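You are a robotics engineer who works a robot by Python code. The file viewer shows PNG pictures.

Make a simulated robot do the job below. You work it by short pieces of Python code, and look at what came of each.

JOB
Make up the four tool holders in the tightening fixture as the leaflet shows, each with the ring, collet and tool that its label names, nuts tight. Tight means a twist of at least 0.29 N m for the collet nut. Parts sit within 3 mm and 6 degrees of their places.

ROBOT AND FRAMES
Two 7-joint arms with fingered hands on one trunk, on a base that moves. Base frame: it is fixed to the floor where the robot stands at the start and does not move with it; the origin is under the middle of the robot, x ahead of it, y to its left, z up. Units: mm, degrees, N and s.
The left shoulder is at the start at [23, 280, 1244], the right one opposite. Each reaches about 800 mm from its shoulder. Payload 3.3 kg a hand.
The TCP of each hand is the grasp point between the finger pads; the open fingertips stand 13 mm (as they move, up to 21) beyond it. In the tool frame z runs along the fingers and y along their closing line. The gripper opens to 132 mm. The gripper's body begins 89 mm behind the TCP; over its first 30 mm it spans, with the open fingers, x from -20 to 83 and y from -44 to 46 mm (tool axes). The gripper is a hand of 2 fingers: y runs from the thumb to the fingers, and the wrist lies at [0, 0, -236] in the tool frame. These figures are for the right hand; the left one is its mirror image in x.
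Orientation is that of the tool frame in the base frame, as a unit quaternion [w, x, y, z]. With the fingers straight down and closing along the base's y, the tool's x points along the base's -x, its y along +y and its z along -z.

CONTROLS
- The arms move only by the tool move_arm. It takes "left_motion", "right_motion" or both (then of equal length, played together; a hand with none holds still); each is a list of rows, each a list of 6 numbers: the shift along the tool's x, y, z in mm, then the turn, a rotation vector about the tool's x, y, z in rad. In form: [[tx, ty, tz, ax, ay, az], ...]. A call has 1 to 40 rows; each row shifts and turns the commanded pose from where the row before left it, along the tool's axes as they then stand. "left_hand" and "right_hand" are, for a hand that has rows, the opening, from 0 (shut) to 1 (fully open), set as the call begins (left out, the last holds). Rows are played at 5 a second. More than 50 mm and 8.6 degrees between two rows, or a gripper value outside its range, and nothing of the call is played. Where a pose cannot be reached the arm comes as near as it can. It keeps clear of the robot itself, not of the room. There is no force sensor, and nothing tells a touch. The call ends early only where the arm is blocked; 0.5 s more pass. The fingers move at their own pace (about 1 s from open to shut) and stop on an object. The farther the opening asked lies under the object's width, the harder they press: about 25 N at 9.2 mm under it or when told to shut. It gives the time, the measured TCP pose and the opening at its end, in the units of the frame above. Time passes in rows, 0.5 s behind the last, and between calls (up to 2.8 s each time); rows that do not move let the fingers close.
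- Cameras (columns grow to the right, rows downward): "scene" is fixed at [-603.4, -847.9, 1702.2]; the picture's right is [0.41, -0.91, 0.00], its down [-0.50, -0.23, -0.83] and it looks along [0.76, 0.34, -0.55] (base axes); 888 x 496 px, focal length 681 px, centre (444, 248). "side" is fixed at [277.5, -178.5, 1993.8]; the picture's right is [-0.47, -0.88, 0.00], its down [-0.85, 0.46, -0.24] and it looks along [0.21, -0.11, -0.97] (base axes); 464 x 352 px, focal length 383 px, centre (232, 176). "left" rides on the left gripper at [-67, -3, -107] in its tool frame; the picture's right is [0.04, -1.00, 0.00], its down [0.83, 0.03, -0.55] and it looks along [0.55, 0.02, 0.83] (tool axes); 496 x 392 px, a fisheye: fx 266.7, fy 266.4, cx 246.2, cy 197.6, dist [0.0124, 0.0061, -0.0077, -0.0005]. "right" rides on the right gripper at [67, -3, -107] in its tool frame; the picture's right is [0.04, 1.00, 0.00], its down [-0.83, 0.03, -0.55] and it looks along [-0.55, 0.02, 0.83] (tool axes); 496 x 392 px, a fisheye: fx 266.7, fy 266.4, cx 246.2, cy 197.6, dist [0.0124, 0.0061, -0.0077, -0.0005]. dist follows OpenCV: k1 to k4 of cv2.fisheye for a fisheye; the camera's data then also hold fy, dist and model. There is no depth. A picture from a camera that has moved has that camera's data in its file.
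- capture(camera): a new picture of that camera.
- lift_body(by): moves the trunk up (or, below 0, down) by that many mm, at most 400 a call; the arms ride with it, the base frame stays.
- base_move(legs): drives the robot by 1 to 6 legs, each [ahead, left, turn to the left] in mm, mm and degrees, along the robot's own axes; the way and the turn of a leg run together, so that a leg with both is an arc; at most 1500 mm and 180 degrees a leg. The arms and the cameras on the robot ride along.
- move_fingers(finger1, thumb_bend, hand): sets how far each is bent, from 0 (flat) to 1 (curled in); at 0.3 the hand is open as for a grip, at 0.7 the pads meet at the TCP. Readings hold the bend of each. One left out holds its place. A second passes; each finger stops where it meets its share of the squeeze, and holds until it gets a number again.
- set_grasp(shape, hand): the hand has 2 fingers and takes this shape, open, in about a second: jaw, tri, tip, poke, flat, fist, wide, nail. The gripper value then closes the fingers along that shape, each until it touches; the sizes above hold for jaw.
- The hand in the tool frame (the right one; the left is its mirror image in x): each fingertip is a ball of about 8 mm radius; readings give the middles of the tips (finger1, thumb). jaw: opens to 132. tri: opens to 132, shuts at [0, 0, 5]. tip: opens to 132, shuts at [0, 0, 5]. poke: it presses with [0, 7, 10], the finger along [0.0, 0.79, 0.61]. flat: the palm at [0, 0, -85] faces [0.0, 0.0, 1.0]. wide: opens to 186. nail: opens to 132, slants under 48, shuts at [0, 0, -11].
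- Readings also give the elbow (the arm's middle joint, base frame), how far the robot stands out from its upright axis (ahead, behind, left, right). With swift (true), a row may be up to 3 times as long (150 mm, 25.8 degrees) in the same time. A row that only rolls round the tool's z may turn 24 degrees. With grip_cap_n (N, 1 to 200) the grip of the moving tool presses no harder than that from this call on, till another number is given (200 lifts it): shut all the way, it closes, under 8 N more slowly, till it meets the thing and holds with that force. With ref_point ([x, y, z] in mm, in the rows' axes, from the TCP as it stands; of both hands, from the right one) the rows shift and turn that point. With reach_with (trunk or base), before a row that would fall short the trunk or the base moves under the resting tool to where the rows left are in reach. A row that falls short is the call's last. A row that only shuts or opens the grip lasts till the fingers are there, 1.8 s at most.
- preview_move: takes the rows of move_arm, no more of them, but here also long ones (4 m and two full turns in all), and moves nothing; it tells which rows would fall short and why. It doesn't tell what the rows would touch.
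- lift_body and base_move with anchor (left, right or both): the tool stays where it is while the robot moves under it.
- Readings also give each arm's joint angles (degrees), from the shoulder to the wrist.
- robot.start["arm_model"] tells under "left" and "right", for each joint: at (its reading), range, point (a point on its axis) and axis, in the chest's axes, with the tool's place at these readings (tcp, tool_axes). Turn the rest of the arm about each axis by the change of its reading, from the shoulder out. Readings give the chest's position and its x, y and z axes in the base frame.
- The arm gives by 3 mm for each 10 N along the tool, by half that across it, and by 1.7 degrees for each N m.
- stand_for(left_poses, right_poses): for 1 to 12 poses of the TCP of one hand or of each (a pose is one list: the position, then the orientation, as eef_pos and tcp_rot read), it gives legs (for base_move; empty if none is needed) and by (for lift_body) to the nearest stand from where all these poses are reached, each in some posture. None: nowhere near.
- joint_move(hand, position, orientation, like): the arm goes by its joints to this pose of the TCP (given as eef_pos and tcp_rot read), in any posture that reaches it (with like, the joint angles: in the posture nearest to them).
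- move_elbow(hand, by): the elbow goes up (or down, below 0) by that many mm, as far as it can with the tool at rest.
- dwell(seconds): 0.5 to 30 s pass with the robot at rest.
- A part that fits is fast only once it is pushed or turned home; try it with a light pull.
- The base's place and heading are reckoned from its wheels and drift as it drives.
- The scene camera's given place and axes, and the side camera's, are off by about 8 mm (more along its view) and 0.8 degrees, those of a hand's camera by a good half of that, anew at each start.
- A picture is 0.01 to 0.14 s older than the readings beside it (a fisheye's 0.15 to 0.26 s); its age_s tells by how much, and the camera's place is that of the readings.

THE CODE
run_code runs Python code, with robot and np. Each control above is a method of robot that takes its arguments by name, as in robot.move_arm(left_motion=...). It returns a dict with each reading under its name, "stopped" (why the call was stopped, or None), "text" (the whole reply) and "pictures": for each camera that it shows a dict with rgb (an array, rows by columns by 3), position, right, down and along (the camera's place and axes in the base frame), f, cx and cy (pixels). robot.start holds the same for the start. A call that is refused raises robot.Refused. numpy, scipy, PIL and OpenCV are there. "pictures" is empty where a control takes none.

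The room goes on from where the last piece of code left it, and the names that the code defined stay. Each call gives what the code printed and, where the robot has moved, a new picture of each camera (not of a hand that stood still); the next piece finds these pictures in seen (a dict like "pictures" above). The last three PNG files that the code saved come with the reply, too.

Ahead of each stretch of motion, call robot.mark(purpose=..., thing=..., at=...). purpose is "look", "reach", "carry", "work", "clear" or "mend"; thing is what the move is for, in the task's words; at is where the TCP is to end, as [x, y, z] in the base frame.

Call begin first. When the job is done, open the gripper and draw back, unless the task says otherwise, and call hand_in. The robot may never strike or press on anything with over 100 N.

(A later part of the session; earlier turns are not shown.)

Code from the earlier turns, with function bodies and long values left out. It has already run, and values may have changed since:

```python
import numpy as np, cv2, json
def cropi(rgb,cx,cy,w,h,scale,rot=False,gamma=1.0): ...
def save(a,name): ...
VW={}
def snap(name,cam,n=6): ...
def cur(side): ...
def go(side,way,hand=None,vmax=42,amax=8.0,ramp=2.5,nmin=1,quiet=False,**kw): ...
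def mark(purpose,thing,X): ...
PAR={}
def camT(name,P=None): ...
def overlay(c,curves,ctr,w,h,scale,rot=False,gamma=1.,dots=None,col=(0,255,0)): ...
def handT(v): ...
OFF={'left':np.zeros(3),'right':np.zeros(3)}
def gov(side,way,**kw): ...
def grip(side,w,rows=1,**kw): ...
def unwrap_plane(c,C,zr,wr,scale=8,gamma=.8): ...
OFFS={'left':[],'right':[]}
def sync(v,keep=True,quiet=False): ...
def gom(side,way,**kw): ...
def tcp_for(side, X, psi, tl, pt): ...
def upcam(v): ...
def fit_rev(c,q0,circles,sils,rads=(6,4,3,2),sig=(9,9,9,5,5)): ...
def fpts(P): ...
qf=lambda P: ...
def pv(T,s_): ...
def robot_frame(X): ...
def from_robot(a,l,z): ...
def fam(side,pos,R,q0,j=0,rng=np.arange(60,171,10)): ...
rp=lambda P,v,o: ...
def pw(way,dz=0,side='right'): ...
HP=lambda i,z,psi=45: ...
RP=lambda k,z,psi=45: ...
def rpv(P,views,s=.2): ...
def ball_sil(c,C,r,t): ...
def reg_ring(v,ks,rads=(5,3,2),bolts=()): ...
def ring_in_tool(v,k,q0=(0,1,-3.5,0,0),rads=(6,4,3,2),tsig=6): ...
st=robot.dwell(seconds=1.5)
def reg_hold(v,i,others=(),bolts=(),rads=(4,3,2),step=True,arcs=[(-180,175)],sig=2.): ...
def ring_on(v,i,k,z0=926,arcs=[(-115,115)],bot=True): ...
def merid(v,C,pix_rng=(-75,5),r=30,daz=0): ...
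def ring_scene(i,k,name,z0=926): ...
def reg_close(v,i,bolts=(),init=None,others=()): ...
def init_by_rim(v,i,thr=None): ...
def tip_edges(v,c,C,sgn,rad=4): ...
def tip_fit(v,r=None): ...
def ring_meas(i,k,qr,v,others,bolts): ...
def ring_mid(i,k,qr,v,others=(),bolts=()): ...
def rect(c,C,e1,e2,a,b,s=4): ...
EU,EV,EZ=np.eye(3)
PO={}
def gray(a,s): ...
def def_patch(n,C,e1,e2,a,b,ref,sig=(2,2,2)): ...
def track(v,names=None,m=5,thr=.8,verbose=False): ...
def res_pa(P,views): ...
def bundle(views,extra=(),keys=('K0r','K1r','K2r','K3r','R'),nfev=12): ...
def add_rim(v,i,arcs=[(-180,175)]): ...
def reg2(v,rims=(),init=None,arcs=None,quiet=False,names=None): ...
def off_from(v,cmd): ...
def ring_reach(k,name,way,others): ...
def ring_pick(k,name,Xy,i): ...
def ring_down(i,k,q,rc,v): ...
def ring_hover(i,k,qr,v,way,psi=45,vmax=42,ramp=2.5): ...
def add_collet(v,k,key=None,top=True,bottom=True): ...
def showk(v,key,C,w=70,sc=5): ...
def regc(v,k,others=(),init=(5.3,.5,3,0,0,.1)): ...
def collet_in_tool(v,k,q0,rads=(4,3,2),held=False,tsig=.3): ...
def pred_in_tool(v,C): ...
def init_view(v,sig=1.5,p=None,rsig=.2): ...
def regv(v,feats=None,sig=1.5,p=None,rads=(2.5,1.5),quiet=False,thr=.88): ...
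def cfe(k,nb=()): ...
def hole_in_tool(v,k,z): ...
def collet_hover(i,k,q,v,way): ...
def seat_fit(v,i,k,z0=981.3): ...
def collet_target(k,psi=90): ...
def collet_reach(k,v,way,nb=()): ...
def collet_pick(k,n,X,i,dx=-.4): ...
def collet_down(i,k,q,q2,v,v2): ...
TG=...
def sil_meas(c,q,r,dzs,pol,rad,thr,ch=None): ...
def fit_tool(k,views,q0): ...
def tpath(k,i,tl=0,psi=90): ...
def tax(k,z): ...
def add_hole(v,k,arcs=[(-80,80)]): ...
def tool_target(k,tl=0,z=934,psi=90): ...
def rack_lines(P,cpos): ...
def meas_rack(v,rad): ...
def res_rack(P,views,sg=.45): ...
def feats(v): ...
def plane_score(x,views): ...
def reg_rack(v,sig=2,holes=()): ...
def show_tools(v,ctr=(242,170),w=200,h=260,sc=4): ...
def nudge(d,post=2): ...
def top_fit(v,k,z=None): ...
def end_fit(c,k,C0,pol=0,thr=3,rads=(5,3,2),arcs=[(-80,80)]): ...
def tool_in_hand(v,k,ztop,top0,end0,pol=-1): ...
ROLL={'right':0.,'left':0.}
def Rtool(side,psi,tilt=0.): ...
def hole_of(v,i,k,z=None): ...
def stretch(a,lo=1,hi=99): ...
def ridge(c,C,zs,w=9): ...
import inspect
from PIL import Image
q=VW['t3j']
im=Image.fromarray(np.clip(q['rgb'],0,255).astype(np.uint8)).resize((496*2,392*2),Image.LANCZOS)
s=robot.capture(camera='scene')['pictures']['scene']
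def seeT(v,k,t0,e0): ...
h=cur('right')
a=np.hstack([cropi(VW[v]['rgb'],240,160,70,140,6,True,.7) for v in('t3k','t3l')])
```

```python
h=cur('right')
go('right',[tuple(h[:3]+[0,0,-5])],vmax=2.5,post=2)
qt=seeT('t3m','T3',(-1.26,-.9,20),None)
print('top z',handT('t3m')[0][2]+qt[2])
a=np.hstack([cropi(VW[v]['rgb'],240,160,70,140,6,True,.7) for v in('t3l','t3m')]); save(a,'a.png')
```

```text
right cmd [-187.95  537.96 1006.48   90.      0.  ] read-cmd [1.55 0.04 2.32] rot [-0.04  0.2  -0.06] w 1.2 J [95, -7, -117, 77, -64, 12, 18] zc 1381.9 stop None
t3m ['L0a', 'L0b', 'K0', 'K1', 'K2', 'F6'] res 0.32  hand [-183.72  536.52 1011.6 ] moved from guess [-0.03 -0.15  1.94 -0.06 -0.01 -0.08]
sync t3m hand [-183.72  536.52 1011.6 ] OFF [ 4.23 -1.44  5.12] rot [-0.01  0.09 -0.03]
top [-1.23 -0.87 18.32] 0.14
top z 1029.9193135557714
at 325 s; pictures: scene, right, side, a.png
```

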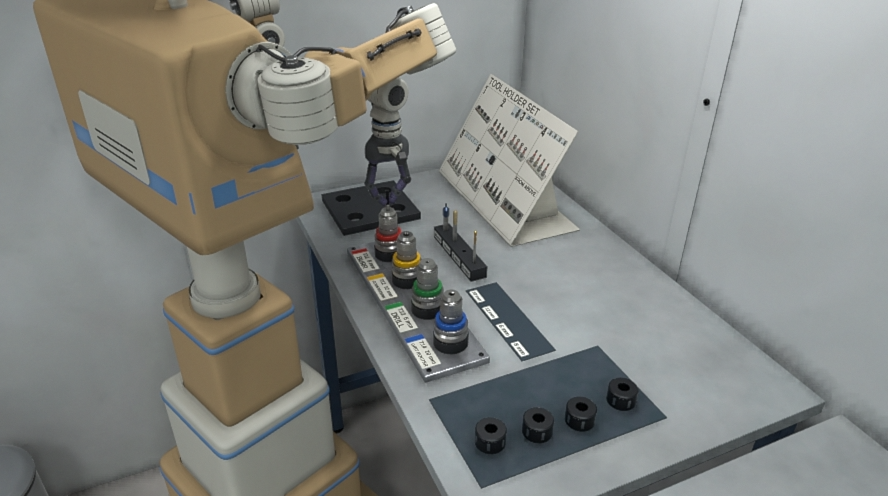

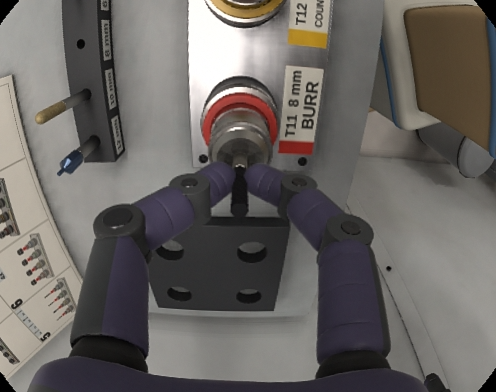

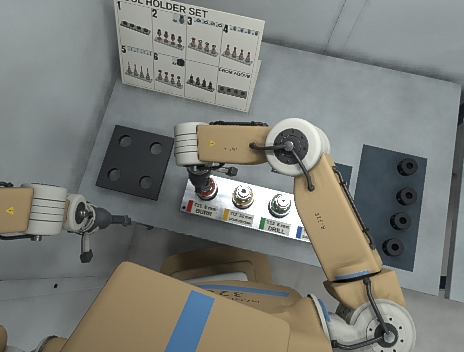

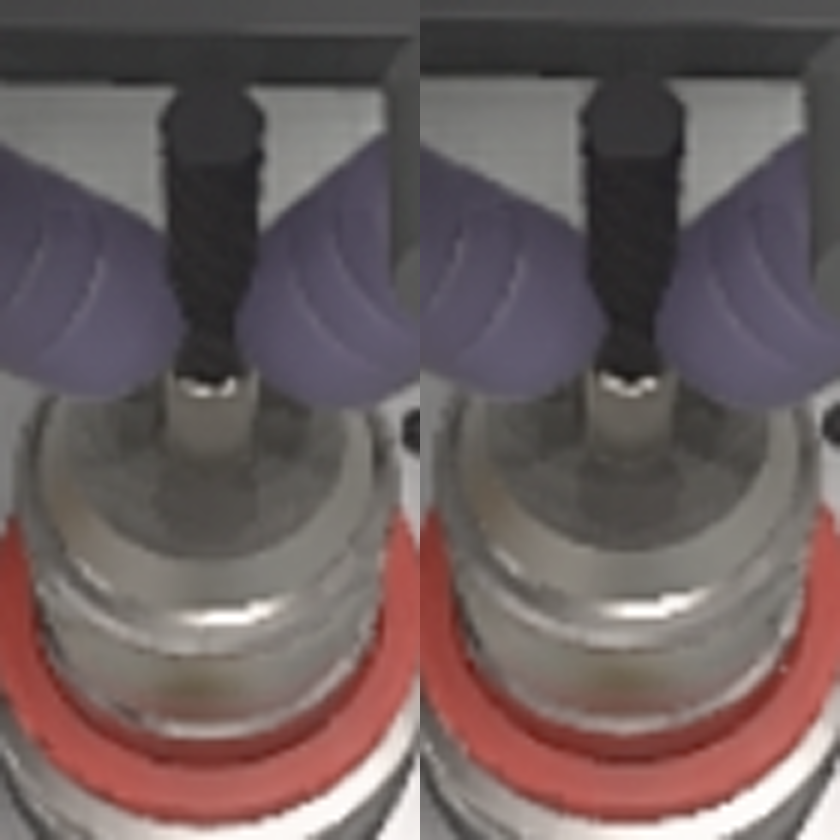

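```python
ims=[]
for v in ('t3l','t3b','t3c','t3d'):
    try: ims.append(unwrap_plane(camT(v),tax('T1',930),(875,965),14,8,.6))
    except Exception as ex: print(v,ex)
save(np.hstack(ims),'a.png')
ROLL['right']=0
PT=np.array([-1.,.2,4.8])
tg=tcp_for('right',tax('T1',931),90,15,PT); print(tg)
print(pw([(-184,537,1050,90,2),(-195,610,1050,90,12),(tg[0],tg[1],990,90,15),(*tg,90,15)]))
print(pw([(tg[0],tg[1],1000,90,15),(tg[0],tg[1]-15,1080,90,15),(-75,536,1080,90,15),(-75,536,1005,90,15)]))
print([(p.round(0),o.round(1)) for p,o in OFFS['right'][-10:]])
```

```text
[-208.43  686.6   935.38]
every row is in reach
every row is in reach
[(array([  37.,  537., 1012.]), array([ 5.2, -1.3,  5.1])), (array([ 37., 536., 984.]), array([ 5.4, -1.4,  3.9])), (array([ 75., 687., 898.]), array([5.4, 0. , 3.6])), (array([ -75.,  537., 1013.]), array([ 3.5, -1.2,  4.2])), (array([-73., 537., 985.]), array([ 4.5, -0.6,  4.3])), (array([124., 691., 898.]), array([5.7, 0.4, 2.6])), (array([-184.,  538., 1010.]), array([ 3.8, -1.3,  3.7])), (array([-183.,  537.,  985.]), array([ 4.3, -0.7,  3.6])), (array([-110.,  688.,  949.]), array([4.4, 0.5, 3.4])), (array([-184.,  535., 1072.]), array([ 4.2, -3.2,  3.9]))]
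at 325 s; pictures: scene, side, a.png
```

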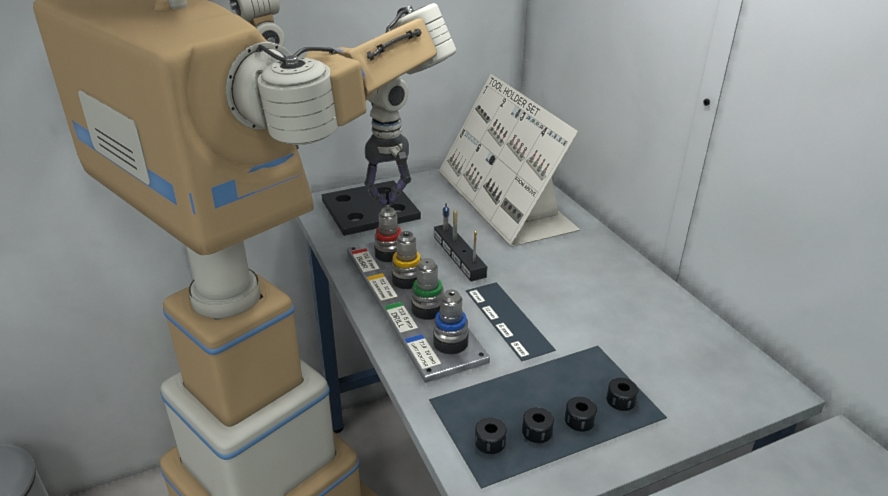

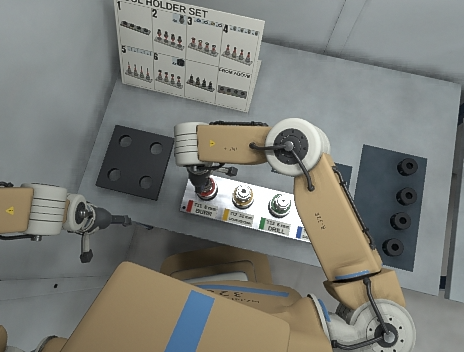

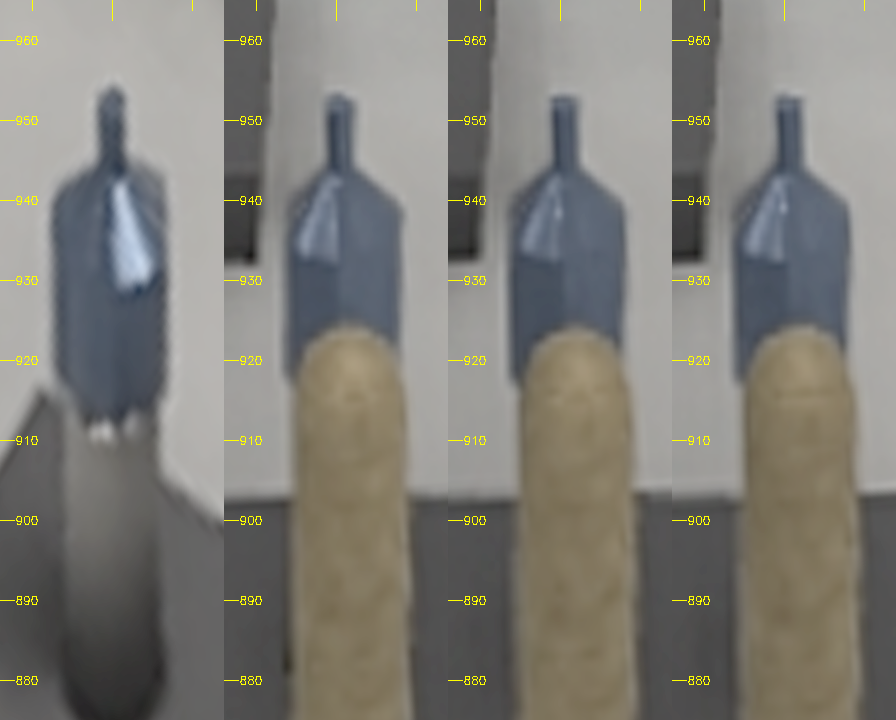

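```python
OFFS['right'].append((np.array([-183.7,536.7,1014.7]),np.array([4.23,-1.27,3.19])))
mark('clear','8 mm burr',(-184,537,1050))
grip('right',40,rows=2,quiet=True)
OFF['right']=np.array([4.23,-1.27,3.3])
tg=tcp_for('right',tax('T1',928.5),90,15,PT); print(tg)
mark('reach','12 mm countersink',tg)
gom('right',[(-184,537,1035,90,0),(-185,545,1056,90,3),(-197,615,1050,90,12),(tg[0]+1,tg[1]-3,995,90,15),(tg[0],tg[1],tg[2]+14,90,15)],vmax=36,post=3)
snap('t1a','right'); reg_rack('t1a'); sync('t1a')
save(show_tools('t1a'),'a.png')
```

```text
[-208.42  686.63  932.88]
right cmd [-212.77  687.59  943.03   90.     15.  ] read-cmd [ 0.6  -0.34  1.27] rot [ 0.07 -0.33 -0.27] w 39.2 J [79, -9, -131, 28, -43, 31, -10] zc 1381.9 stop None
Traceback (most recent call last):
  File "code201", line 8, in <module>
    snap('t1a','right'); reg_rack('t1a'); sync('t1a')
                         ~~~~~~~~^^^^^^^
  File "code183", line 11, in reg_rack
    got=track(v,m=(6,4,3)[j],thr=.88); meas_rack(v,rad); s=solve(['v_'+v],lambda P:np.r_[res_pa(P,[v]),res_rack(P,[v],.7)])
  File "code139", line 10, in track
    for n,t in PT.items():
               ^^^^^^^^
AttributeError: 'numpy.ndarray' object has no attribute 'items'. Did you mean: 'item'?
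at 330 s; pictures: scene, right, side
```

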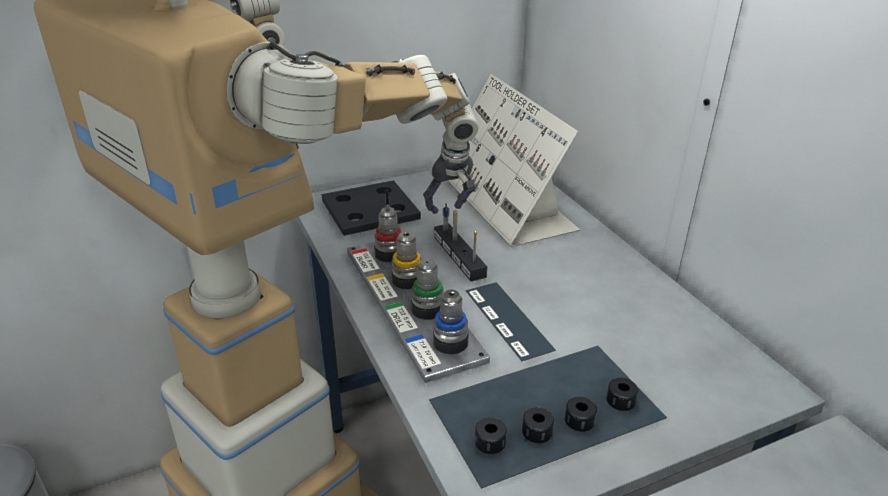

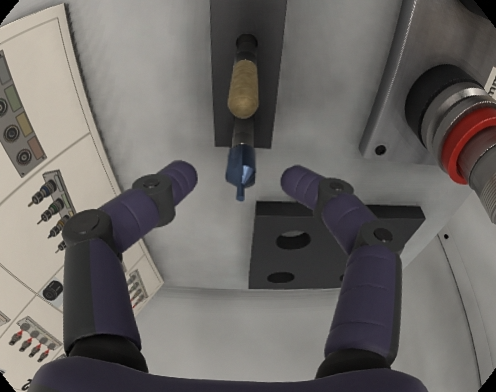

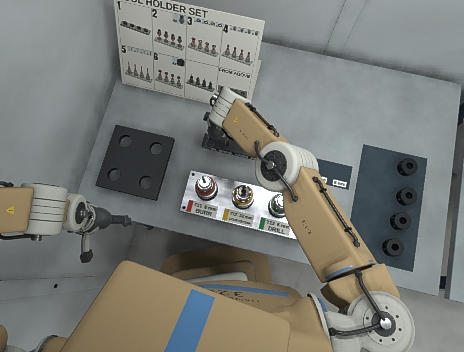

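```python
PIN=PT.copy()
import linecache,gc,re
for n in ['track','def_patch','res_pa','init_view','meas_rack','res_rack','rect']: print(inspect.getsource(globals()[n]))
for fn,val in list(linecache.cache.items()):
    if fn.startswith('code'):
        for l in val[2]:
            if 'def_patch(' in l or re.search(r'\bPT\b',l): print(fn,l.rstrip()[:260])
c=[o for o in gc.get_objects() if isinstance(o,dict) and 'L0a' in o]; print(len(c),[list(o)[:5] for o in c][:5])
```

```text
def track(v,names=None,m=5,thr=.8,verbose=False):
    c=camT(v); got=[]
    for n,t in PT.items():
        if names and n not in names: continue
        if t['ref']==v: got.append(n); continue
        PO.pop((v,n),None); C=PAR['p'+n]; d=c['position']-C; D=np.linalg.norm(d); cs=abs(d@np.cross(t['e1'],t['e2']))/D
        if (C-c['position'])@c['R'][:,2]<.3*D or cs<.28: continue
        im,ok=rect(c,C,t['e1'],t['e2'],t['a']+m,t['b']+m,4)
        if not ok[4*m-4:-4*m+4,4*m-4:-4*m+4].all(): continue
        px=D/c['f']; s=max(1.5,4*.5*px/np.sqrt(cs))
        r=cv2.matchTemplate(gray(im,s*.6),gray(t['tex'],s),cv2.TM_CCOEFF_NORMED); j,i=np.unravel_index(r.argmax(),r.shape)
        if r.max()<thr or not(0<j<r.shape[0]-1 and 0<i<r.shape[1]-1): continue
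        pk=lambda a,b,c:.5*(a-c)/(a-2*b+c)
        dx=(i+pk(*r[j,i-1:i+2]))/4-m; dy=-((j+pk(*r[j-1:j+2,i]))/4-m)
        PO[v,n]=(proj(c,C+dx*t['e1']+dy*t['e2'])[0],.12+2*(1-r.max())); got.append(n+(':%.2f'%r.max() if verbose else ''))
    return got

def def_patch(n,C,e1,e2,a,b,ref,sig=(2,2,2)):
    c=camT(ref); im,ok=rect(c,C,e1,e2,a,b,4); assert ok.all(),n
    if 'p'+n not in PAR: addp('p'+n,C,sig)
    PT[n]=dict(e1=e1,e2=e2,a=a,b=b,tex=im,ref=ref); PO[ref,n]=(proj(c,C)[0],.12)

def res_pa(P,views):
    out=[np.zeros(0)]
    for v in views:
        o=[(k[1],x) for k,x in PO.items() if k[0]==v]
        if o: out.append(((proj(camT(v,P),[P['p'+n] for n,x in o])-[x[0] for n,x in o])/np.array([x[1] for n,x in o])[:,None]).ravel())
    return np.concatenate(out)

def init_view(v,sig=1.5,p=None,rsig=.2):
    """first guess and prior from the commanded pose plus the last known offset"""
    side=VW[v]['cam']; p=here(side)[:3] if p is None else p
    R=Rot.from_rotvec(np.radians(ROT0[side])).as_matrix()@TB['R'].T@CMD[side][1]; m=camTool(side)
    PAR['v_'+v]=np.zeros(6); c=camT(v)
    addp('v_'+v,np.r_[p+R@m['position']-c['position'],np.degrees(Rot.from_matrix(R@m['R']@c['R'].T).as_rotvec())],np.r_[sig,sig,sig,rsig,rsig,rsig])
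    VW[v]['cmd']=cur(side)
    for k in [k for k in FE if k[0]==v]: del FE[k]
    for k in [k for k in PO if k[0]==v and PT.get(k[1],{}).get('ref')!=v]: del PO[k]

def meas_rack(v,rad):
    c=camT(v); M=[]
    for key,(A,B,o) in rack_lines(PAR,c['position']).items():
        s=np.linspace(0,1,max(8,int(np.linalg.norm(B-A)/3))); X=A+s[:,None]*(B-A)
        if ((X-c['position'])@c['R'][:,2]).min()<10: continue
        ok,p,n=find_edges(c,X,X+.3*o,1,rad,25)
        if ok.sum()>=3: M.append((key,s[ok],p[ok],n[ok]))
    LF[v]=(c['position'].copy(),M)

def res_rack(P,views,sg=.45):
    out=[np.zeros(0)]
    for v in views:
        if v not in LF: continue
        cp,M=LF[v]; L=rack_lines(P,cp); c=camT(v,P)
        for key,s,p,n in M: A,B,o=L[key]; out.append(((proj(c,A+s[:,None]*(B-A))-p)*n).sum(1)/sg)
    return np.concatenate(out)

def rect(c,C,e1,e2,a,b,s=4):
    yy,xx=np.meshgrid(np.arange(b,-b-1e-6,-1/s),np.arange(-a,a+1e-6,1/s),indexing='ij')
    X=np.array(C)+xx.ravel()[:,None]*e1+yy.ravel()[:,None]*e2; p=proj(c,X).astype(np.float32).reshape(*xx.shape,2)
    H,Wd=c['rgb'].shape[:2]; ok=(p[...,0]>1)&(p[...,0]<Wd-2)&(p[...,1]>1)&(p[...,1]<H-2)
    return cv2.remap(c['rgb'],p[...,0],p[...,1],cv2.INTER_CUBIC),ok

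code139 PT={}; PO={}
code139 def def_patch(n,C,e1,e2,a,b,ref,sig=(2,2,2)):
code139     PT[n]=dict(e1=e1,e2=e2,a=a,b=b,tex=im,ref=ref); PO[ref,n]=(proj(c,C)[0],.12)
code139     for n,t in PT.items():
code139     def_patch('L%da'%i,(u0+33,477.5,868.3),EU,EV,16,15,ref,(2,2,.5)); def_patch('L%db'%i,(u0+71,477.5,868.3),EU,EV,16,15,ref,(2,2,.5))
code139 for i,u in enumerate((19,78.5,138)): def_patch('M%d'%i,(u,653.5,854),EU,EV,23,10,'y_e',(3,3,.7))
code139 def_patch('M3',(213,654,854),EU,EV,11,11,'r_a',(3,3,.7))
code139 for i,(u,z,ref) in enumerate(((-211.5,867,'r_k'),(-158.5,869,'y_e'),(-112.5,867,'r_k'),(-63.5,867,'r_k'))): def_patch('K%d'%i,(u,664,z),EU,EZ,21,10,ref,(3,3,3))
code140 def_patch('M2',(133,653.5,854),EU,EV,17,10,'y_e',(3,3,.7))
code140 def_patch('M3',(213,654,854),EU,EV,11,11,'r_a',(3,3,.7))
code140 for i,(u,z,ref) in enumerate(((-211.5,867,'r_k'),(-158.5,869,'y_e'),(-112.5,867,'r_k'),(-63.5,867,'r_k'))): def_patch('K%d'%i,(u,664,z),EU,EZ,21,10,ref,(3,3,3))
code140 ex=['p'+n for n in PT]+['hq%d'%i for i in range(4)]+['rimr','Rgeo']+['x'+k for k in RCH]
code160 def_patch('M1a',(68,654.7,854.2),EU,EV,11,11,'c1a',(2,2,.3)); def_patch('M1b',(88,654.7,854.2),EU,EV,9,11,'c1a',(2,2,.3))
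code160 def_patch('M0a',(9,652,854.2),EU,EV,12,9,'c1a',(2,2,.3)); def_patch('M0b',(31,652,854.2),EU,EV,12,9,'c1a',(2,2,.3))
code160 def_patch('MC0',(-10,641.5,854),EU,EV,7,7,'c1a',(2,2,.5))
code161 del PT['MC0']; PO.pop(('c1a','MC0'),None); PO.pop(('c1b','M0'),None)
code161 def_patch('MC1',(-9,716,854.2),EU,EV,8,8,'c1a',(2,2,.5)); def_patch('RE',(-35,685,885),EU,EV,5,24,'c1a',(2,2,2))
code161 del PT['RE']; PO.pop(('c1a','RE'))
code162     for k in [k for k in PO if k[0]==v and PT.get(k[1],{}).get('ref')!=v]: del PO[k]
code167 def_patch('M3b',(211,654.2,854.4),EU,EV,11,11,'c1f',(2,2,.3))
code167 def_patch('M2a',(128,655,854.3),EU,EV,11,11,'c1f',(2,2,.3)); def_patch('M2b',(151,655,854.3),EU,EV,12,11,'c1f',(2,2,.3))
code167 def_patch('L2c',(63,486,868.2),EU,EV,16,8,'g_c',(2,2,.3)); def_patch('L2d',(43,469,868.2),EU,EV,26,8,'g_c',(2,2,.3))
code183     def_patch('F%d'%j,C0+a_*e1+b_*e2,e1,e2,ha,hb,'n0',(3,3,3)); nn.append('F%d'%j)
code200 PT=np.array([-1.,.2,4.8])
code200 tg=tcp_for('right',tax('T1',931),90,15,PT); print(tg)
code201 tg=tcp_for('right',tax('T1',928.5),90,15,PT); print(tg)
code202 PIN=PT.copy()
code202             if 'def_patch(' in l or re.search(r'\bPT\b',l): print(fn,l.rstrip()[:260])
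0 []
at 330 s; pictures: none, as the robot has not moved
```

```python
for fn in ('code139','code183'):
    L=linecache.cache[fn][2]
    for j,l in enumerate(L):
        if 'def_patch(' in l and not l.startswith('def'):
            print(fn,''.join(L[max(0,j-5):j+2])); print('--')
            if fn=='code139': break
print({k:PAR[k].round(1) for k in PAR if k.startswith('p')})
refs={k[1]:k[0] for k,x in PO.items() if x[1]==.12}; print(refs)
```

```text
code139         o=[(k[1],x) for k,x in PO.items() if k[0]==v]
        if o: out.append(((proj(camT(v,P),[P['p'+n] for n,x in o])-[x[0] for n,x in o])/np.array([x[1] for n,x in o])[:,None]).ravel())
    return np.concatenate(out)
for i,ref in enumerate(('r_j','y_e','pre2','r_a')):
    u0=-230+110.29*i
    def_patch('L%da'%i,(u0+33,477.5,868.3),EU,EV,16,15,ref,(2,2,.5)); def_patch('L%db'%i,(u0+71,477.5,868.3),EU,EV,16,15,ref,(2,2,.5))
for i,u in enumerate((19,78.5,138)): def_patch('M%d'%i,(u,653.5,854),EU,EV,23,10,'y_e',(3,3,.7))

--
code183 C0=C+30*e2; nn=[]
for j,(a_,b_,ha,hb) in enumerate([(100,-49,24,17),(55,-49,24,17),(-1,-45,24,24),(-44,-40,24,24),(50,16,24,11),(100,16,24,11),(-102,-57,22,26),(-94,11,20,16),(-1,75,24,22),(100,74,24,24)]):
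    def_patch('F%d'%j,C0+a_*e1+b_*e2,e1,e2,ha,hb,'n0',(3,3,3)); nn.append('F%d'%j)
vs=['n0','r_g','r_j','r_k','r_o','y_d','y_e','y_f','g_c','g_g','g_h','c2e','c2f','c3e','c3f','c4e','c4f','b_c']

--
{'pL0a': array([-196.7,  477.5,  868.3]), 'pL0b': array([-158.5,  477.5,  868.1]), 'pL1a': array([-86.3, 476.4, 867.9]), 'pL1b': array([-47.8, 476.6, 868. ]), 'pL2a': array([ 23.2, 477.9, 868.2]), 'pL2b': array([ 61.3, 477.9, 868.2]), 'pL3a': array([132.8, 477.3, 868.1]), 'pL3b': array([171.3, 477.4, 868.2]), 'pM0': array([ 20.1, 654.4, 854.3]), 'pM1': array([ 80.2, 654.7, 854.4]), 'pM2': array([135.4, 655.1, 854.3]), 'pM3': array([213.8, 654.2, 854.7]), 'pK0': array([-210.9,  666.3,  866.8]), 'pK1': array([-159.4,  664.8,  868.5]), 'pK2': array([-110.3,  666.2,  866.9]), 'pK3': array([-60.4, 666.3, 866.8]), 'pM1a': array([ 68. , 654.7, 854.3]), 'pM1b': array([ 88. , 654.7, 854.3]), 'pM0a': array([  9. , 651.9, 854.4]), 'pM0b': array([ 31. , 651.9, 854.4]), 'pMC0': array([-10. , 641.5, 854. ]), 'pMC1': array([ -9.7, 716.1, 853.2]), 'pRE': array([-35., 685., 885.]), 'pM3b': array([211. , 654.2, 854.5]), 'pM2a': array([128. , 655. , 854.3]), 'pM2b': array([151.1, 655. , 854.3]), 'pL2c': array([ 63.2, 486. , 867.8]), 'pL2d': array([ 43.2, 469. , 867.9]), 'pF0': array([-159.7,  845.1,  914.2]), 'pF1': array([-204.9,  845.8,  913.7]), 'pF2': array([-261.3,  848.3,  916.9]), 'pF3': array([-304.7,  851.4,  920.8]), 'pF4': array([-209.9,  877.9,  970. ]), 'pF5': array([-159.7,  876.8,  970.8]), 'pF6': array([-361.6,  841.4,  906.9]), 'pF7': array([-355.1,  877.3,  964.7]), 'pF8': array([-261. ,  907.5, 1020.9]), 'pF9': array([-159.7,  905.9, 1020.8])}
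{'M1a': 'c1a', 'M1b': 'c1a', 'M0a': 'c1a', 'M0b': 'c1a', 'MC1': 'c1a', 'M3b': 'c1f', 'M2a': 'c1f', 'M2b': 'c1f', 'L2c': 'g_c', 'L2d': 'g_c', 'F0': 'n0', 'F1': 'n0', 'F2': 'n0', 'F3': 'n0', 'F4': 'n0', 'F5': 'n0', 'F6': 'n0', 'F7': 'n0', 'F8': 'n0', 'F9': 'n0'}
at 330 s; pictures: none, as the robot has not moved
```

```python
L=linecache.cache['code183'][2]; j=[i for i,l in enumerate(L) if l.startswith('C0=C+30')][0]; print(''.join(L[max(0,j-6):j]))
Fp=np.array([PAR['pF%d'%j] for j in range(10)]); Fab=[(100,-49,24,17),(55,-49,24,17),(-1,-45,24,24),(-44,-40,24,24),(50,16,24,11),(100,16,24,11),(-102,-57,22,26),(-94,11,20,16),(-1,75,24,22),(100,74,24,24)]
A_=np.c_[np.array(Fab)[:,:2],np.ones(10)]; s_=np.linalg.lstsq(A_,Fp,rcond=None)[0]; f1=s_[0]/np.linalg.norm(s_[0]); f2=s_[1]/np.linalg.norm(s_[1]); print(f1,f2,f1@f2)
PT={}
PO_old=dict(PO)
def redef(n,e1,e2,a,b,ref): def_patch(n,PAR['p'+n],e1,e2,a,b,ref); print(n,ref,(PO[ref,n][0]-PO_old[ref,n][0]).round(2) if (ref,n) in PO_old else None,end='; ')
for i,ref in enumerate(('r_j','y_e','pre2','r_a')):
    for s in 'ab': redef('L%d%s'%(i,s),EU,EV,16,15,ref)
redef('M0',EU,EV,23,10,'y_e'); redef('M1',EU,EV,23,10,'y_e'); redef('M2',EU,EV,17,10,'y_e'); redef('M3',EU,EV,11,11,'r_a')
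for i,ref in enumerate(('r_k','y_e','r_k','r_k')): redef('K%d'%i,EU,EZ,21,10,ref)
for n,a,b,ref in (('M1a',11,11,'c1a'),('M1b',9,11,'c1a'),('M0a',12,9,'c1a'),('M0b',12,9,'c1a'),('MC1',8,8,'c1a'),('M3b',11,11,'c1f'),('M2a',11,11,'c1f'),('M2b',12,11,'c1f'),('L2c',16,8,'g_c'),('L2d',26,8,'g_c')): redef(n,EU,EV,a,b,ref)
for j,(a_,b_,ha,hb) in enumerate(Fab): redef('F%d'%j,f1,f2,ha,hb,'n0')
print()
for v in ('t3m','t3j','t3c'):
    old={k[1]:x[0] for k,x in PO.items() if k[0]==v}; got=track(v,m=3,thr=.88); print(v,{n:(PO[v,n][0]-old[n]).round(2).tolist() for n in got if n in old})
```

```text
[ 1.   -0.01  0.01] [-0.    0.5   0.87] -0.0006137024187794482
L0a r_j [-0.02 -0.01]; L0b r_j [0.02 0.02]; L1a y_e [0.01 0.  ]; L1b y_e [ 0.01 -0.  ]; L2a pre2 [-0.01 -0.01]; L2b pre2 [-0.01 -0.01]; L3a r_a [0. 0.]; L3b r_a [ 0.01 -0.02]; M0 y_e [ 0.02 -0.06]; M1 y_e [-0. -0.]; M2 y_e [-0.03  0.05]; M3 r_a [ 0.01 -0.01]; K0 r_k [ 0.02 -0.  ]; K1 y_e [0.   0.01]; K2 r_k [-0.01 -0.01]; K3 r_k [-0.01  0.01]; M1a c1a [-0.03 -0.03]; M1b c1a [-0.02 -0.21]; M0a c1a [0.02 0.06]; M0b c1a [0.02 0.01]; MC1 c1a [0.01 0.04]; M3b c1f [-0.04  0.02]; M2a c1f [0.03 0.02]; M2b c1f [-0.01 -0.05]; L2c g_c [-0.23 -0.19]; L2d g_c [-0.16 -0.18]; F0 n0 [-0.09  0.06]; F1 n0 [-0.1   0.13]; F2 n0 [-0.07  0.25]; F3 n0 [-0.07  0.31]; F4 n0 [-0.02  0.02]; F5 n0 [0.01 0.01]; F6 n0 [-0.1   0.03]; F7 n0 [-0.08  0.26]; F8 n0 [0. 0.]; F9 n0 [-0.02 -0.01]; 
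t3m {'L0a': [-0.03, 0.0], 'L0b': [-0.01, 0.01], 'K0': [0.02, -0.02], 'K1': [0.01, 0.02], 'K2': [0.01, 0.02], 'F6': [-0.13, -0.07]}
t3j {'L0a': [-0.03, -0.0], 'L0b': [-0.01, 0.0], 'K0': [0.02, -0.04], 'K1': [0.01, 0.02], 'K2': [0.01, 0.01], 'F3': [-0.36, 0.21], 'F6': [-0.11, -0.07]}
t3c {'L0b': [-0.01, -0.0], 'F0': [-0.25, -0.1]}
at 330 s; pictures: none, as the robot has not moved
```

```python
reg_rack('t1a'); sync('t1a')
def head_in_tool(v,k,z,r=None):
    """the tool's axis from its two outlines, in the table frame"""
    c=camT(v); C=tax(k,z)
    rd,e_=ridge(c,C,[z-4,z,z+4],w=(r or TG[k]['rc'])+4); return rd,e_
print(head_in_tool('t1a','T1',930))
p,R=handT('t1a'); print('pinch point in tool',R.T@(tax('T1',928.5)-p))
save(np.hstack([show_tools('t1a',(242,150),140,240,4),cv2.resize(unwrap_plane(camT('t1a'),tax('T1',930),(875,965),20,8,.6),(426,960))]),'a.png')
```

```text
t1a ['F2'] res 0.21 0.21 hand [-208.61  687.99  944.74] moved [-0.09  1.07 -2.25  0.15  0.07 -0.04] sd [0.52 0.36 0.45]
sync t1a hand [-208.61  687.99  944.74] OFF [4.16 0.4  1.71] rot [0.2  0.17 0.01]
(array([[926. ,   0.8,  14.4],
       [930. ,  -0.2,   0.4],
       [934. ,   1. ,  14.8]]), array([0.01, 1.  , 0.  ]))
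pinch point in tool [ 2.3   1.62 16.19]
at 330 s; pictures: a.png
```

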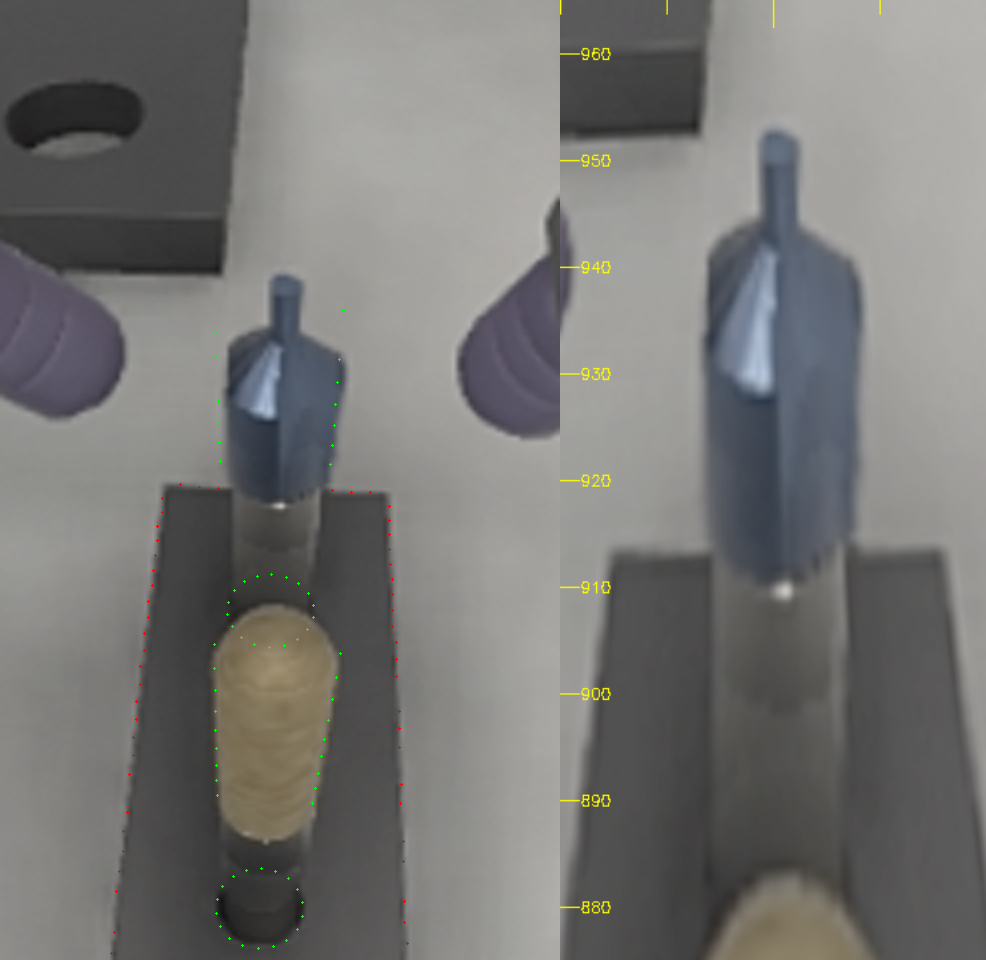

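```python
tg=tcp_for('right',(-210.3,687.0,928.5),90,15,PIN); print(tg)
gov('right',[(*tg,90,15)],vmax=5,hand=30/132,post=2)
snap('t1b','right'); reg_rack('t1b'); sync('t1b',keep=False)
p,R=handT('t1b'); print('pinch point in tool',R.T@(np.array([-210.3,687.,928.5])-p))
save(np.hstack([show_tools('t1b',(242,170),140,240,4),cv2.resize(unwrap_plane(camT('t1b'),np.array([-210.3,687.,930]),(875,965),20,8,.6),(426,960))]),'a.png')
```

```text
[-208.09  687.2   932.88]
right cmd [-212.26  686.8   931.17   90.     15.  ] read-cmd [ 2.09 -0.43  1.73] rot [ 0.07 -0.33 -0.27] w 31.3 J [77, -11, -134, 24, -40, 33, -9] zc 1381.9 stop None
t1b ['F2', 'F7'] res 0.88 0.18 hand [-207.69  686.67  933.76] moved [ 0.3  -0.7   0.98  0.04 -0.06 -0.07] sd [0.44 0.32 0.41]
sync t1b hand [-207.69  686.67  933.76] OFF [ 4.56 -0.12  2.59] rot [ 0.09  0.04 -0.02]
pinch point in tool [-1.15 -0.32  5.75]
at 331 s; pictures: scene, right, side, a.png
```

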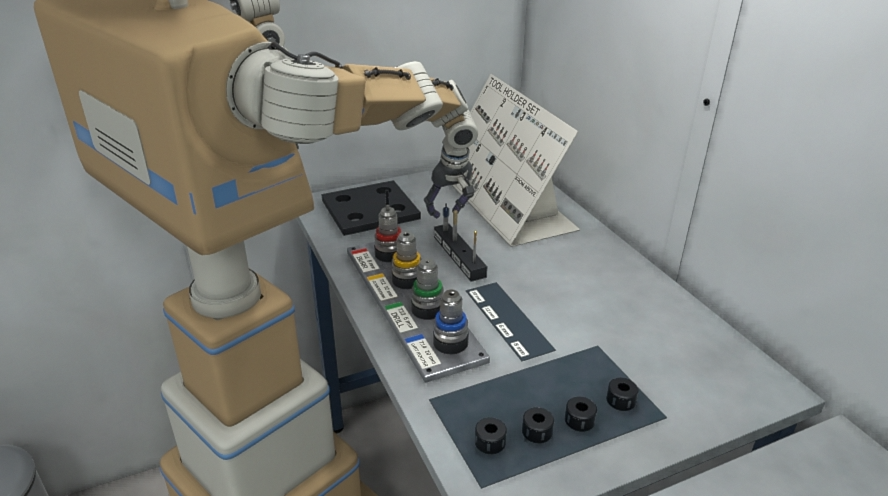

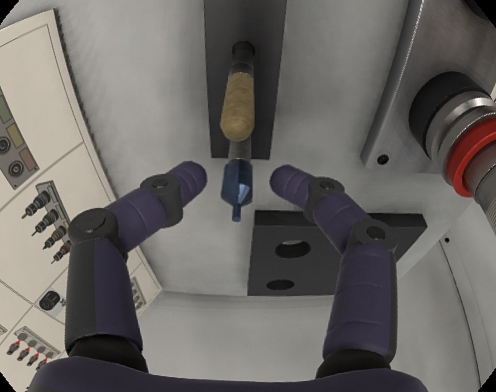

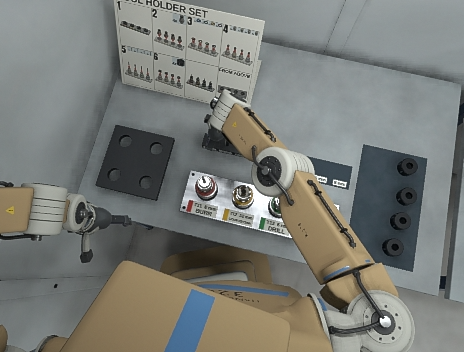

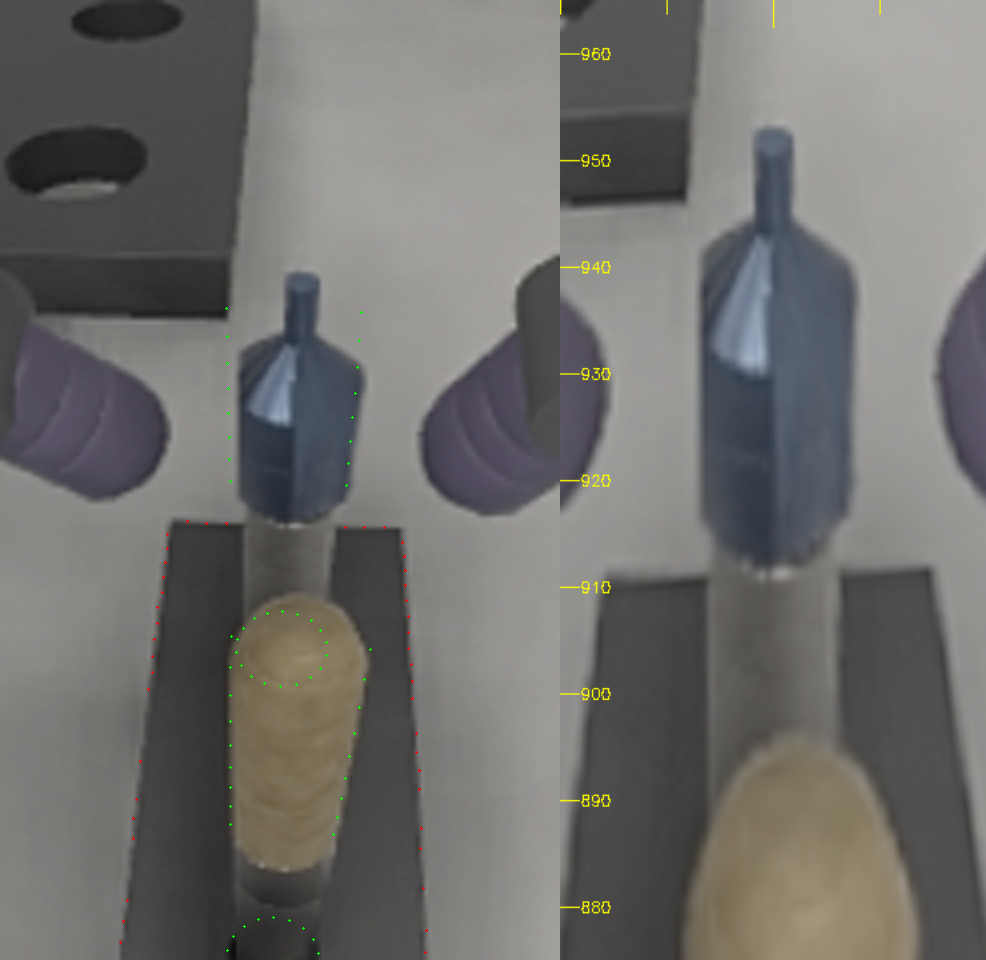

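```python
grip('right',0,rows=3,grip_cap_n=8)
print(st['right_fingertips'])
snap('t1c','right'); reg_rack('t1c'); sync('t1c',keep=False)
save(np.hstack([cropi(VW['t1c']['rgb'],240,170,140,240,4,True,.7),cv2.resize(unwrap_plane(camT('t1c'),np.array([-210.3,687.,930]),(875,965),20,8,.6),(426,960))]),'a.png')
```

```text
right cmd [-212.26  686.8   931.17   90.     15.  ] read-cmd [ 2.24 -0.3   1.43] rot [ 0.07 -0.33 -0.27] w 12.6 J [77, -11, -134, 24, -40, 33, -9] zc 1381.9 stop None
[[0.2, 14.6, 4.7], [-0.7, -12.6, 4.1]]
t1c ['F2', 'F3', 'F7'] res 0.52 0.17 hand [-207.22  686.55  933.55] moved [ 0.24 -0.3   0.02  0.03 -0.15 -0.08] sd [0.39 0.31 0.38]
sync t1c hand [-207.22  686.55  933.55] OFF [ 5.03 -0.25  2.38] rot [ 0.08 -0.05 -0.03]
at 332 s; pictures: scene, right, side, a.png
```

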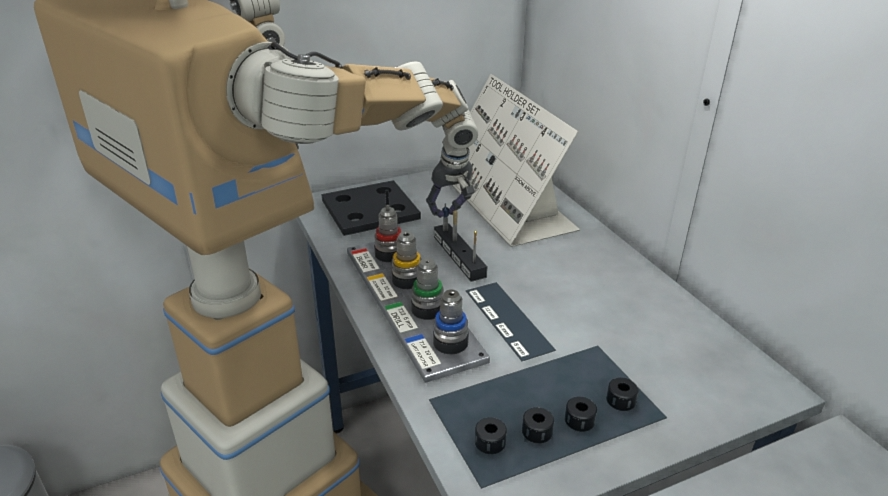

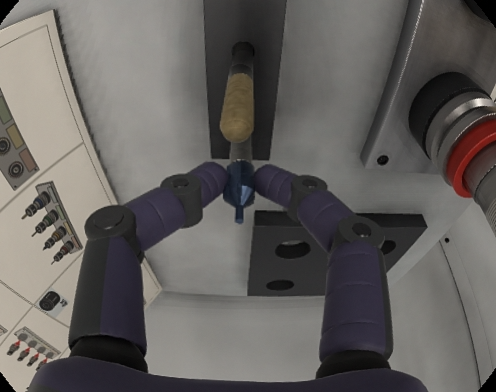

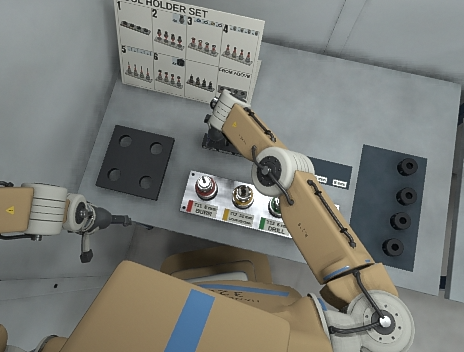

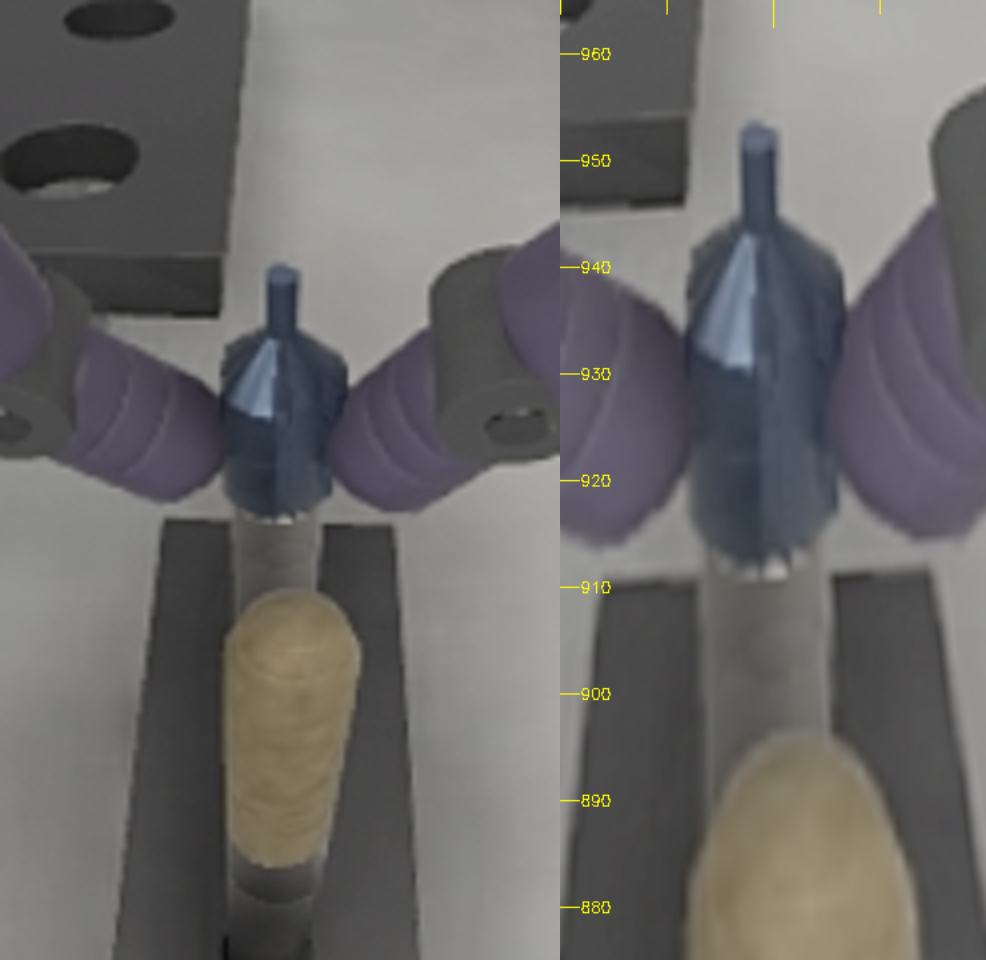

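```python
mark('carry','12 mm countersink to the T12 collet',(-72,536,1075))
h=cur('right')
go('right',[tuple(h[:3]+[0,.3,38])],vmax=6,post=2)
print(st['right_fingertips'])
snap('t1d','right'); reg_rack('t1d'); sync('t1d',keep=False)
save(np.hstack([cropi(VW[v]['rgb'],240,150,100,200,4,True,.7) for v in('t1c','t1d')]),'a.png')
```

```text
right cmd [-212.26  687.1   969.17   90.     15.  ] read-cmd [ 1.89 -1.85  1.73] rot [ 0.07 -0.33 -0.27] w 11.8 J [84, -5, -125, 37, -47, 26, -11] zc 1381.9 stop None
[[0.2, 14.6, 4.7], [-0.7, -12.6, 4.1]]
t1d ['F1', 'F2', 'F3', 'F7'] res 0.47 0.2 hand [-207.01  686.32  972.98] moved [ 0.05 -0.63  1.59  0.02 -0.1  -0.04] sd [0.42 0.45 0.43]
sync t1d hand [-207.01  686.32  972.98] OFF [ 5.24 -0.78  3.81] rot [ 0.07 -0.    0.01]
at 335 s; pictures: scene, right, side, a.png
```

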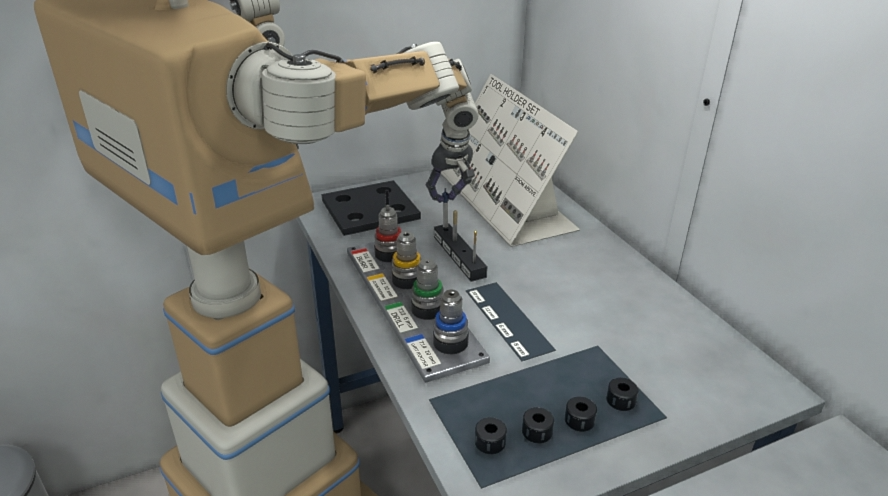

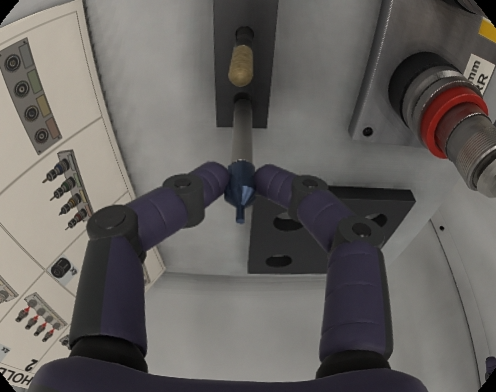

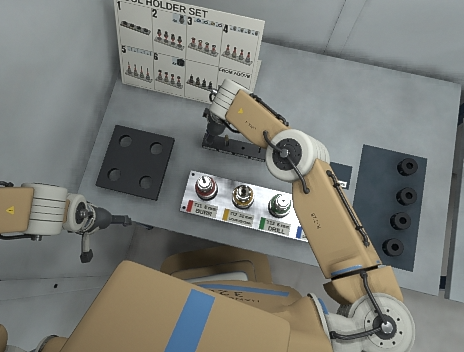

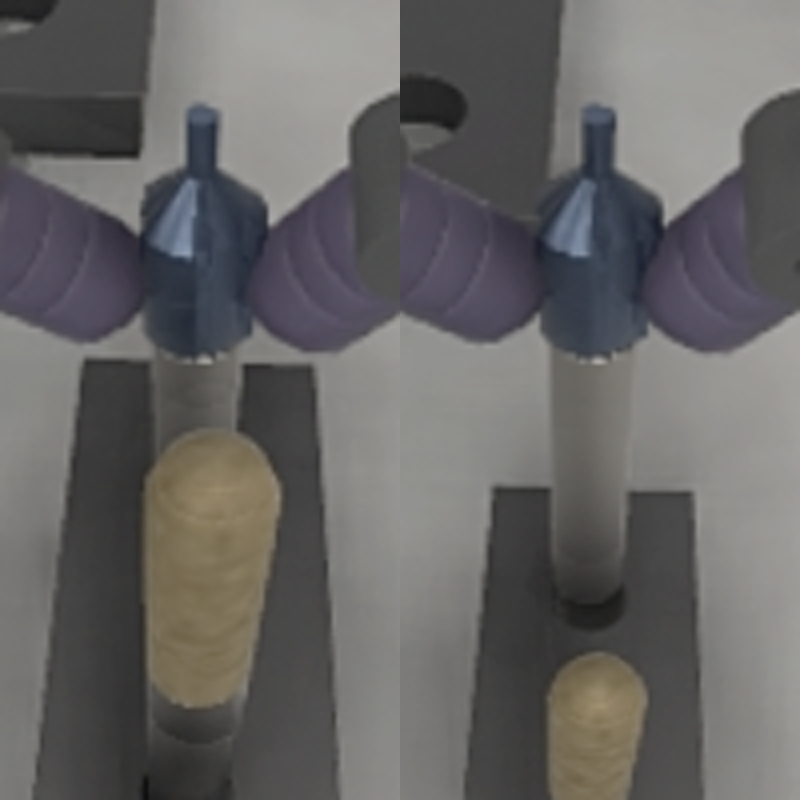

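```python
RT={'T1':1.75,'T2':None,'T3':3.5,'T4':2.7}
def hang(v,k,dtop,dend,pol=0,thr=3,show_=True,rt=None,ctr=(240,150)):
    """top and end of the held tool in the table frame; dtop, dend: first guesses relative to the TCP, heights taken as known"""
    c=camT(v); p,R=handT(v)
    qt,e1_,cu1,d1=fit_rev(c,np.r_[p+dtop,0,0],[(0,rt or RT[k],[(110,250)],0,6,.35)],[],(4,3,2),sig=(3,3,.01,.01,.01))
    qe,e2_,cu2,d2=end_fit(c,k,p+dend,pol,thr)
    t=qt[:3]-p; e=qe[:3]-p
    print(v,'top',qt[:3],e1_,'end',qe[:3],e2_,'rel',t,e,'lean',np.degrees((t[:2]-e[:2])/(t[2]-e[2])))
    return t,e,overlay(c,cu1+cu2,ctr,70,170,6,True,.6,np.r_[d1,d2])
t,e,im=hang('t1d','T1',np.array([-3,-.6,18.1]),np.array([-3,0,-81.75]))
save(im,'a.png')
```

```text
t1d top [-211.06  684.62  991.08] 0.33 end [-210.14  686.14  891.23] 0.48 rel [-4.05 -1.7  18.1 ] [ -3.13  -0.18 -81.75] lean [-0.53 -0.87]
at 335 s; pictures: a.png
```

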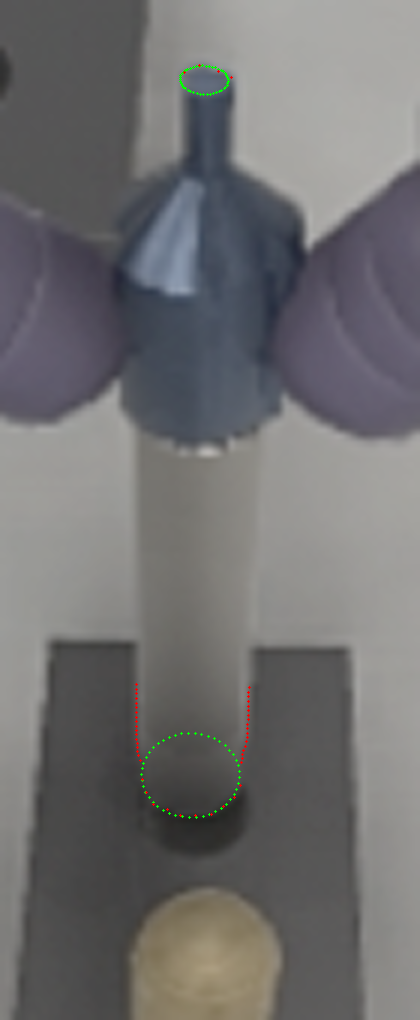

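```python
ROLL['right']=-.85
gom('right',[(-205,683,1020,90,15),(-175,650,1068,90,15),(-100,567,1082,90,15),(-71.7,537.2,1073,90,15)],vmax=22,ramp=4,post=3)
snap('t1e','right'); regv('t1e'); sync('t1e')
t,e,im=hang('t1e','T1',np.array([-4,-1.4,18.1]),np.array([-3.2,-1.4,-81.75]))
save(np.hstack([im,cropi(VW['t1e']['rgb'],240,150,70,170,6,True,.7)]),'a.png')
```

```text
right cmd [ -75.95  538.48 1068.98   90.22   15.  ] read-cmd [ 1.51 -1.6   0.12] rot [ 0.12 -0.22 -0.02] w 11.9 J [101, 32, -110, 122, -59, -5, 21] zc 1385.5 stop None
t1e ['L0a', 'L0b', 'L1a', 'L1b', 'K0', 'K1', 'K2', 'K3', 'F0', 'F1', 'F2', 'F3', 'F7'] res 0.34  hand [ -71.09  536.28 1072.65] moved from guess [ 0.32 -0.75 -0.05  0.07 -0.19  0.18]
sync t1e hand [ -71.09  536.28 1072.65] OFF [ 4.86 -2.2   3.68] rot [ 0.12 -0.09  0.23]
t1e top [ -75.51  535.39 1090.75] 0.14 end [-74.24 534.95 990.9 ] 0.3 rel [-4.42 -0.89 18.1 ] [ -3.15  -1.33 -81.75] lean [-0.73  0.25]
at 340 s; pictures: scene, right, side, a.png
```

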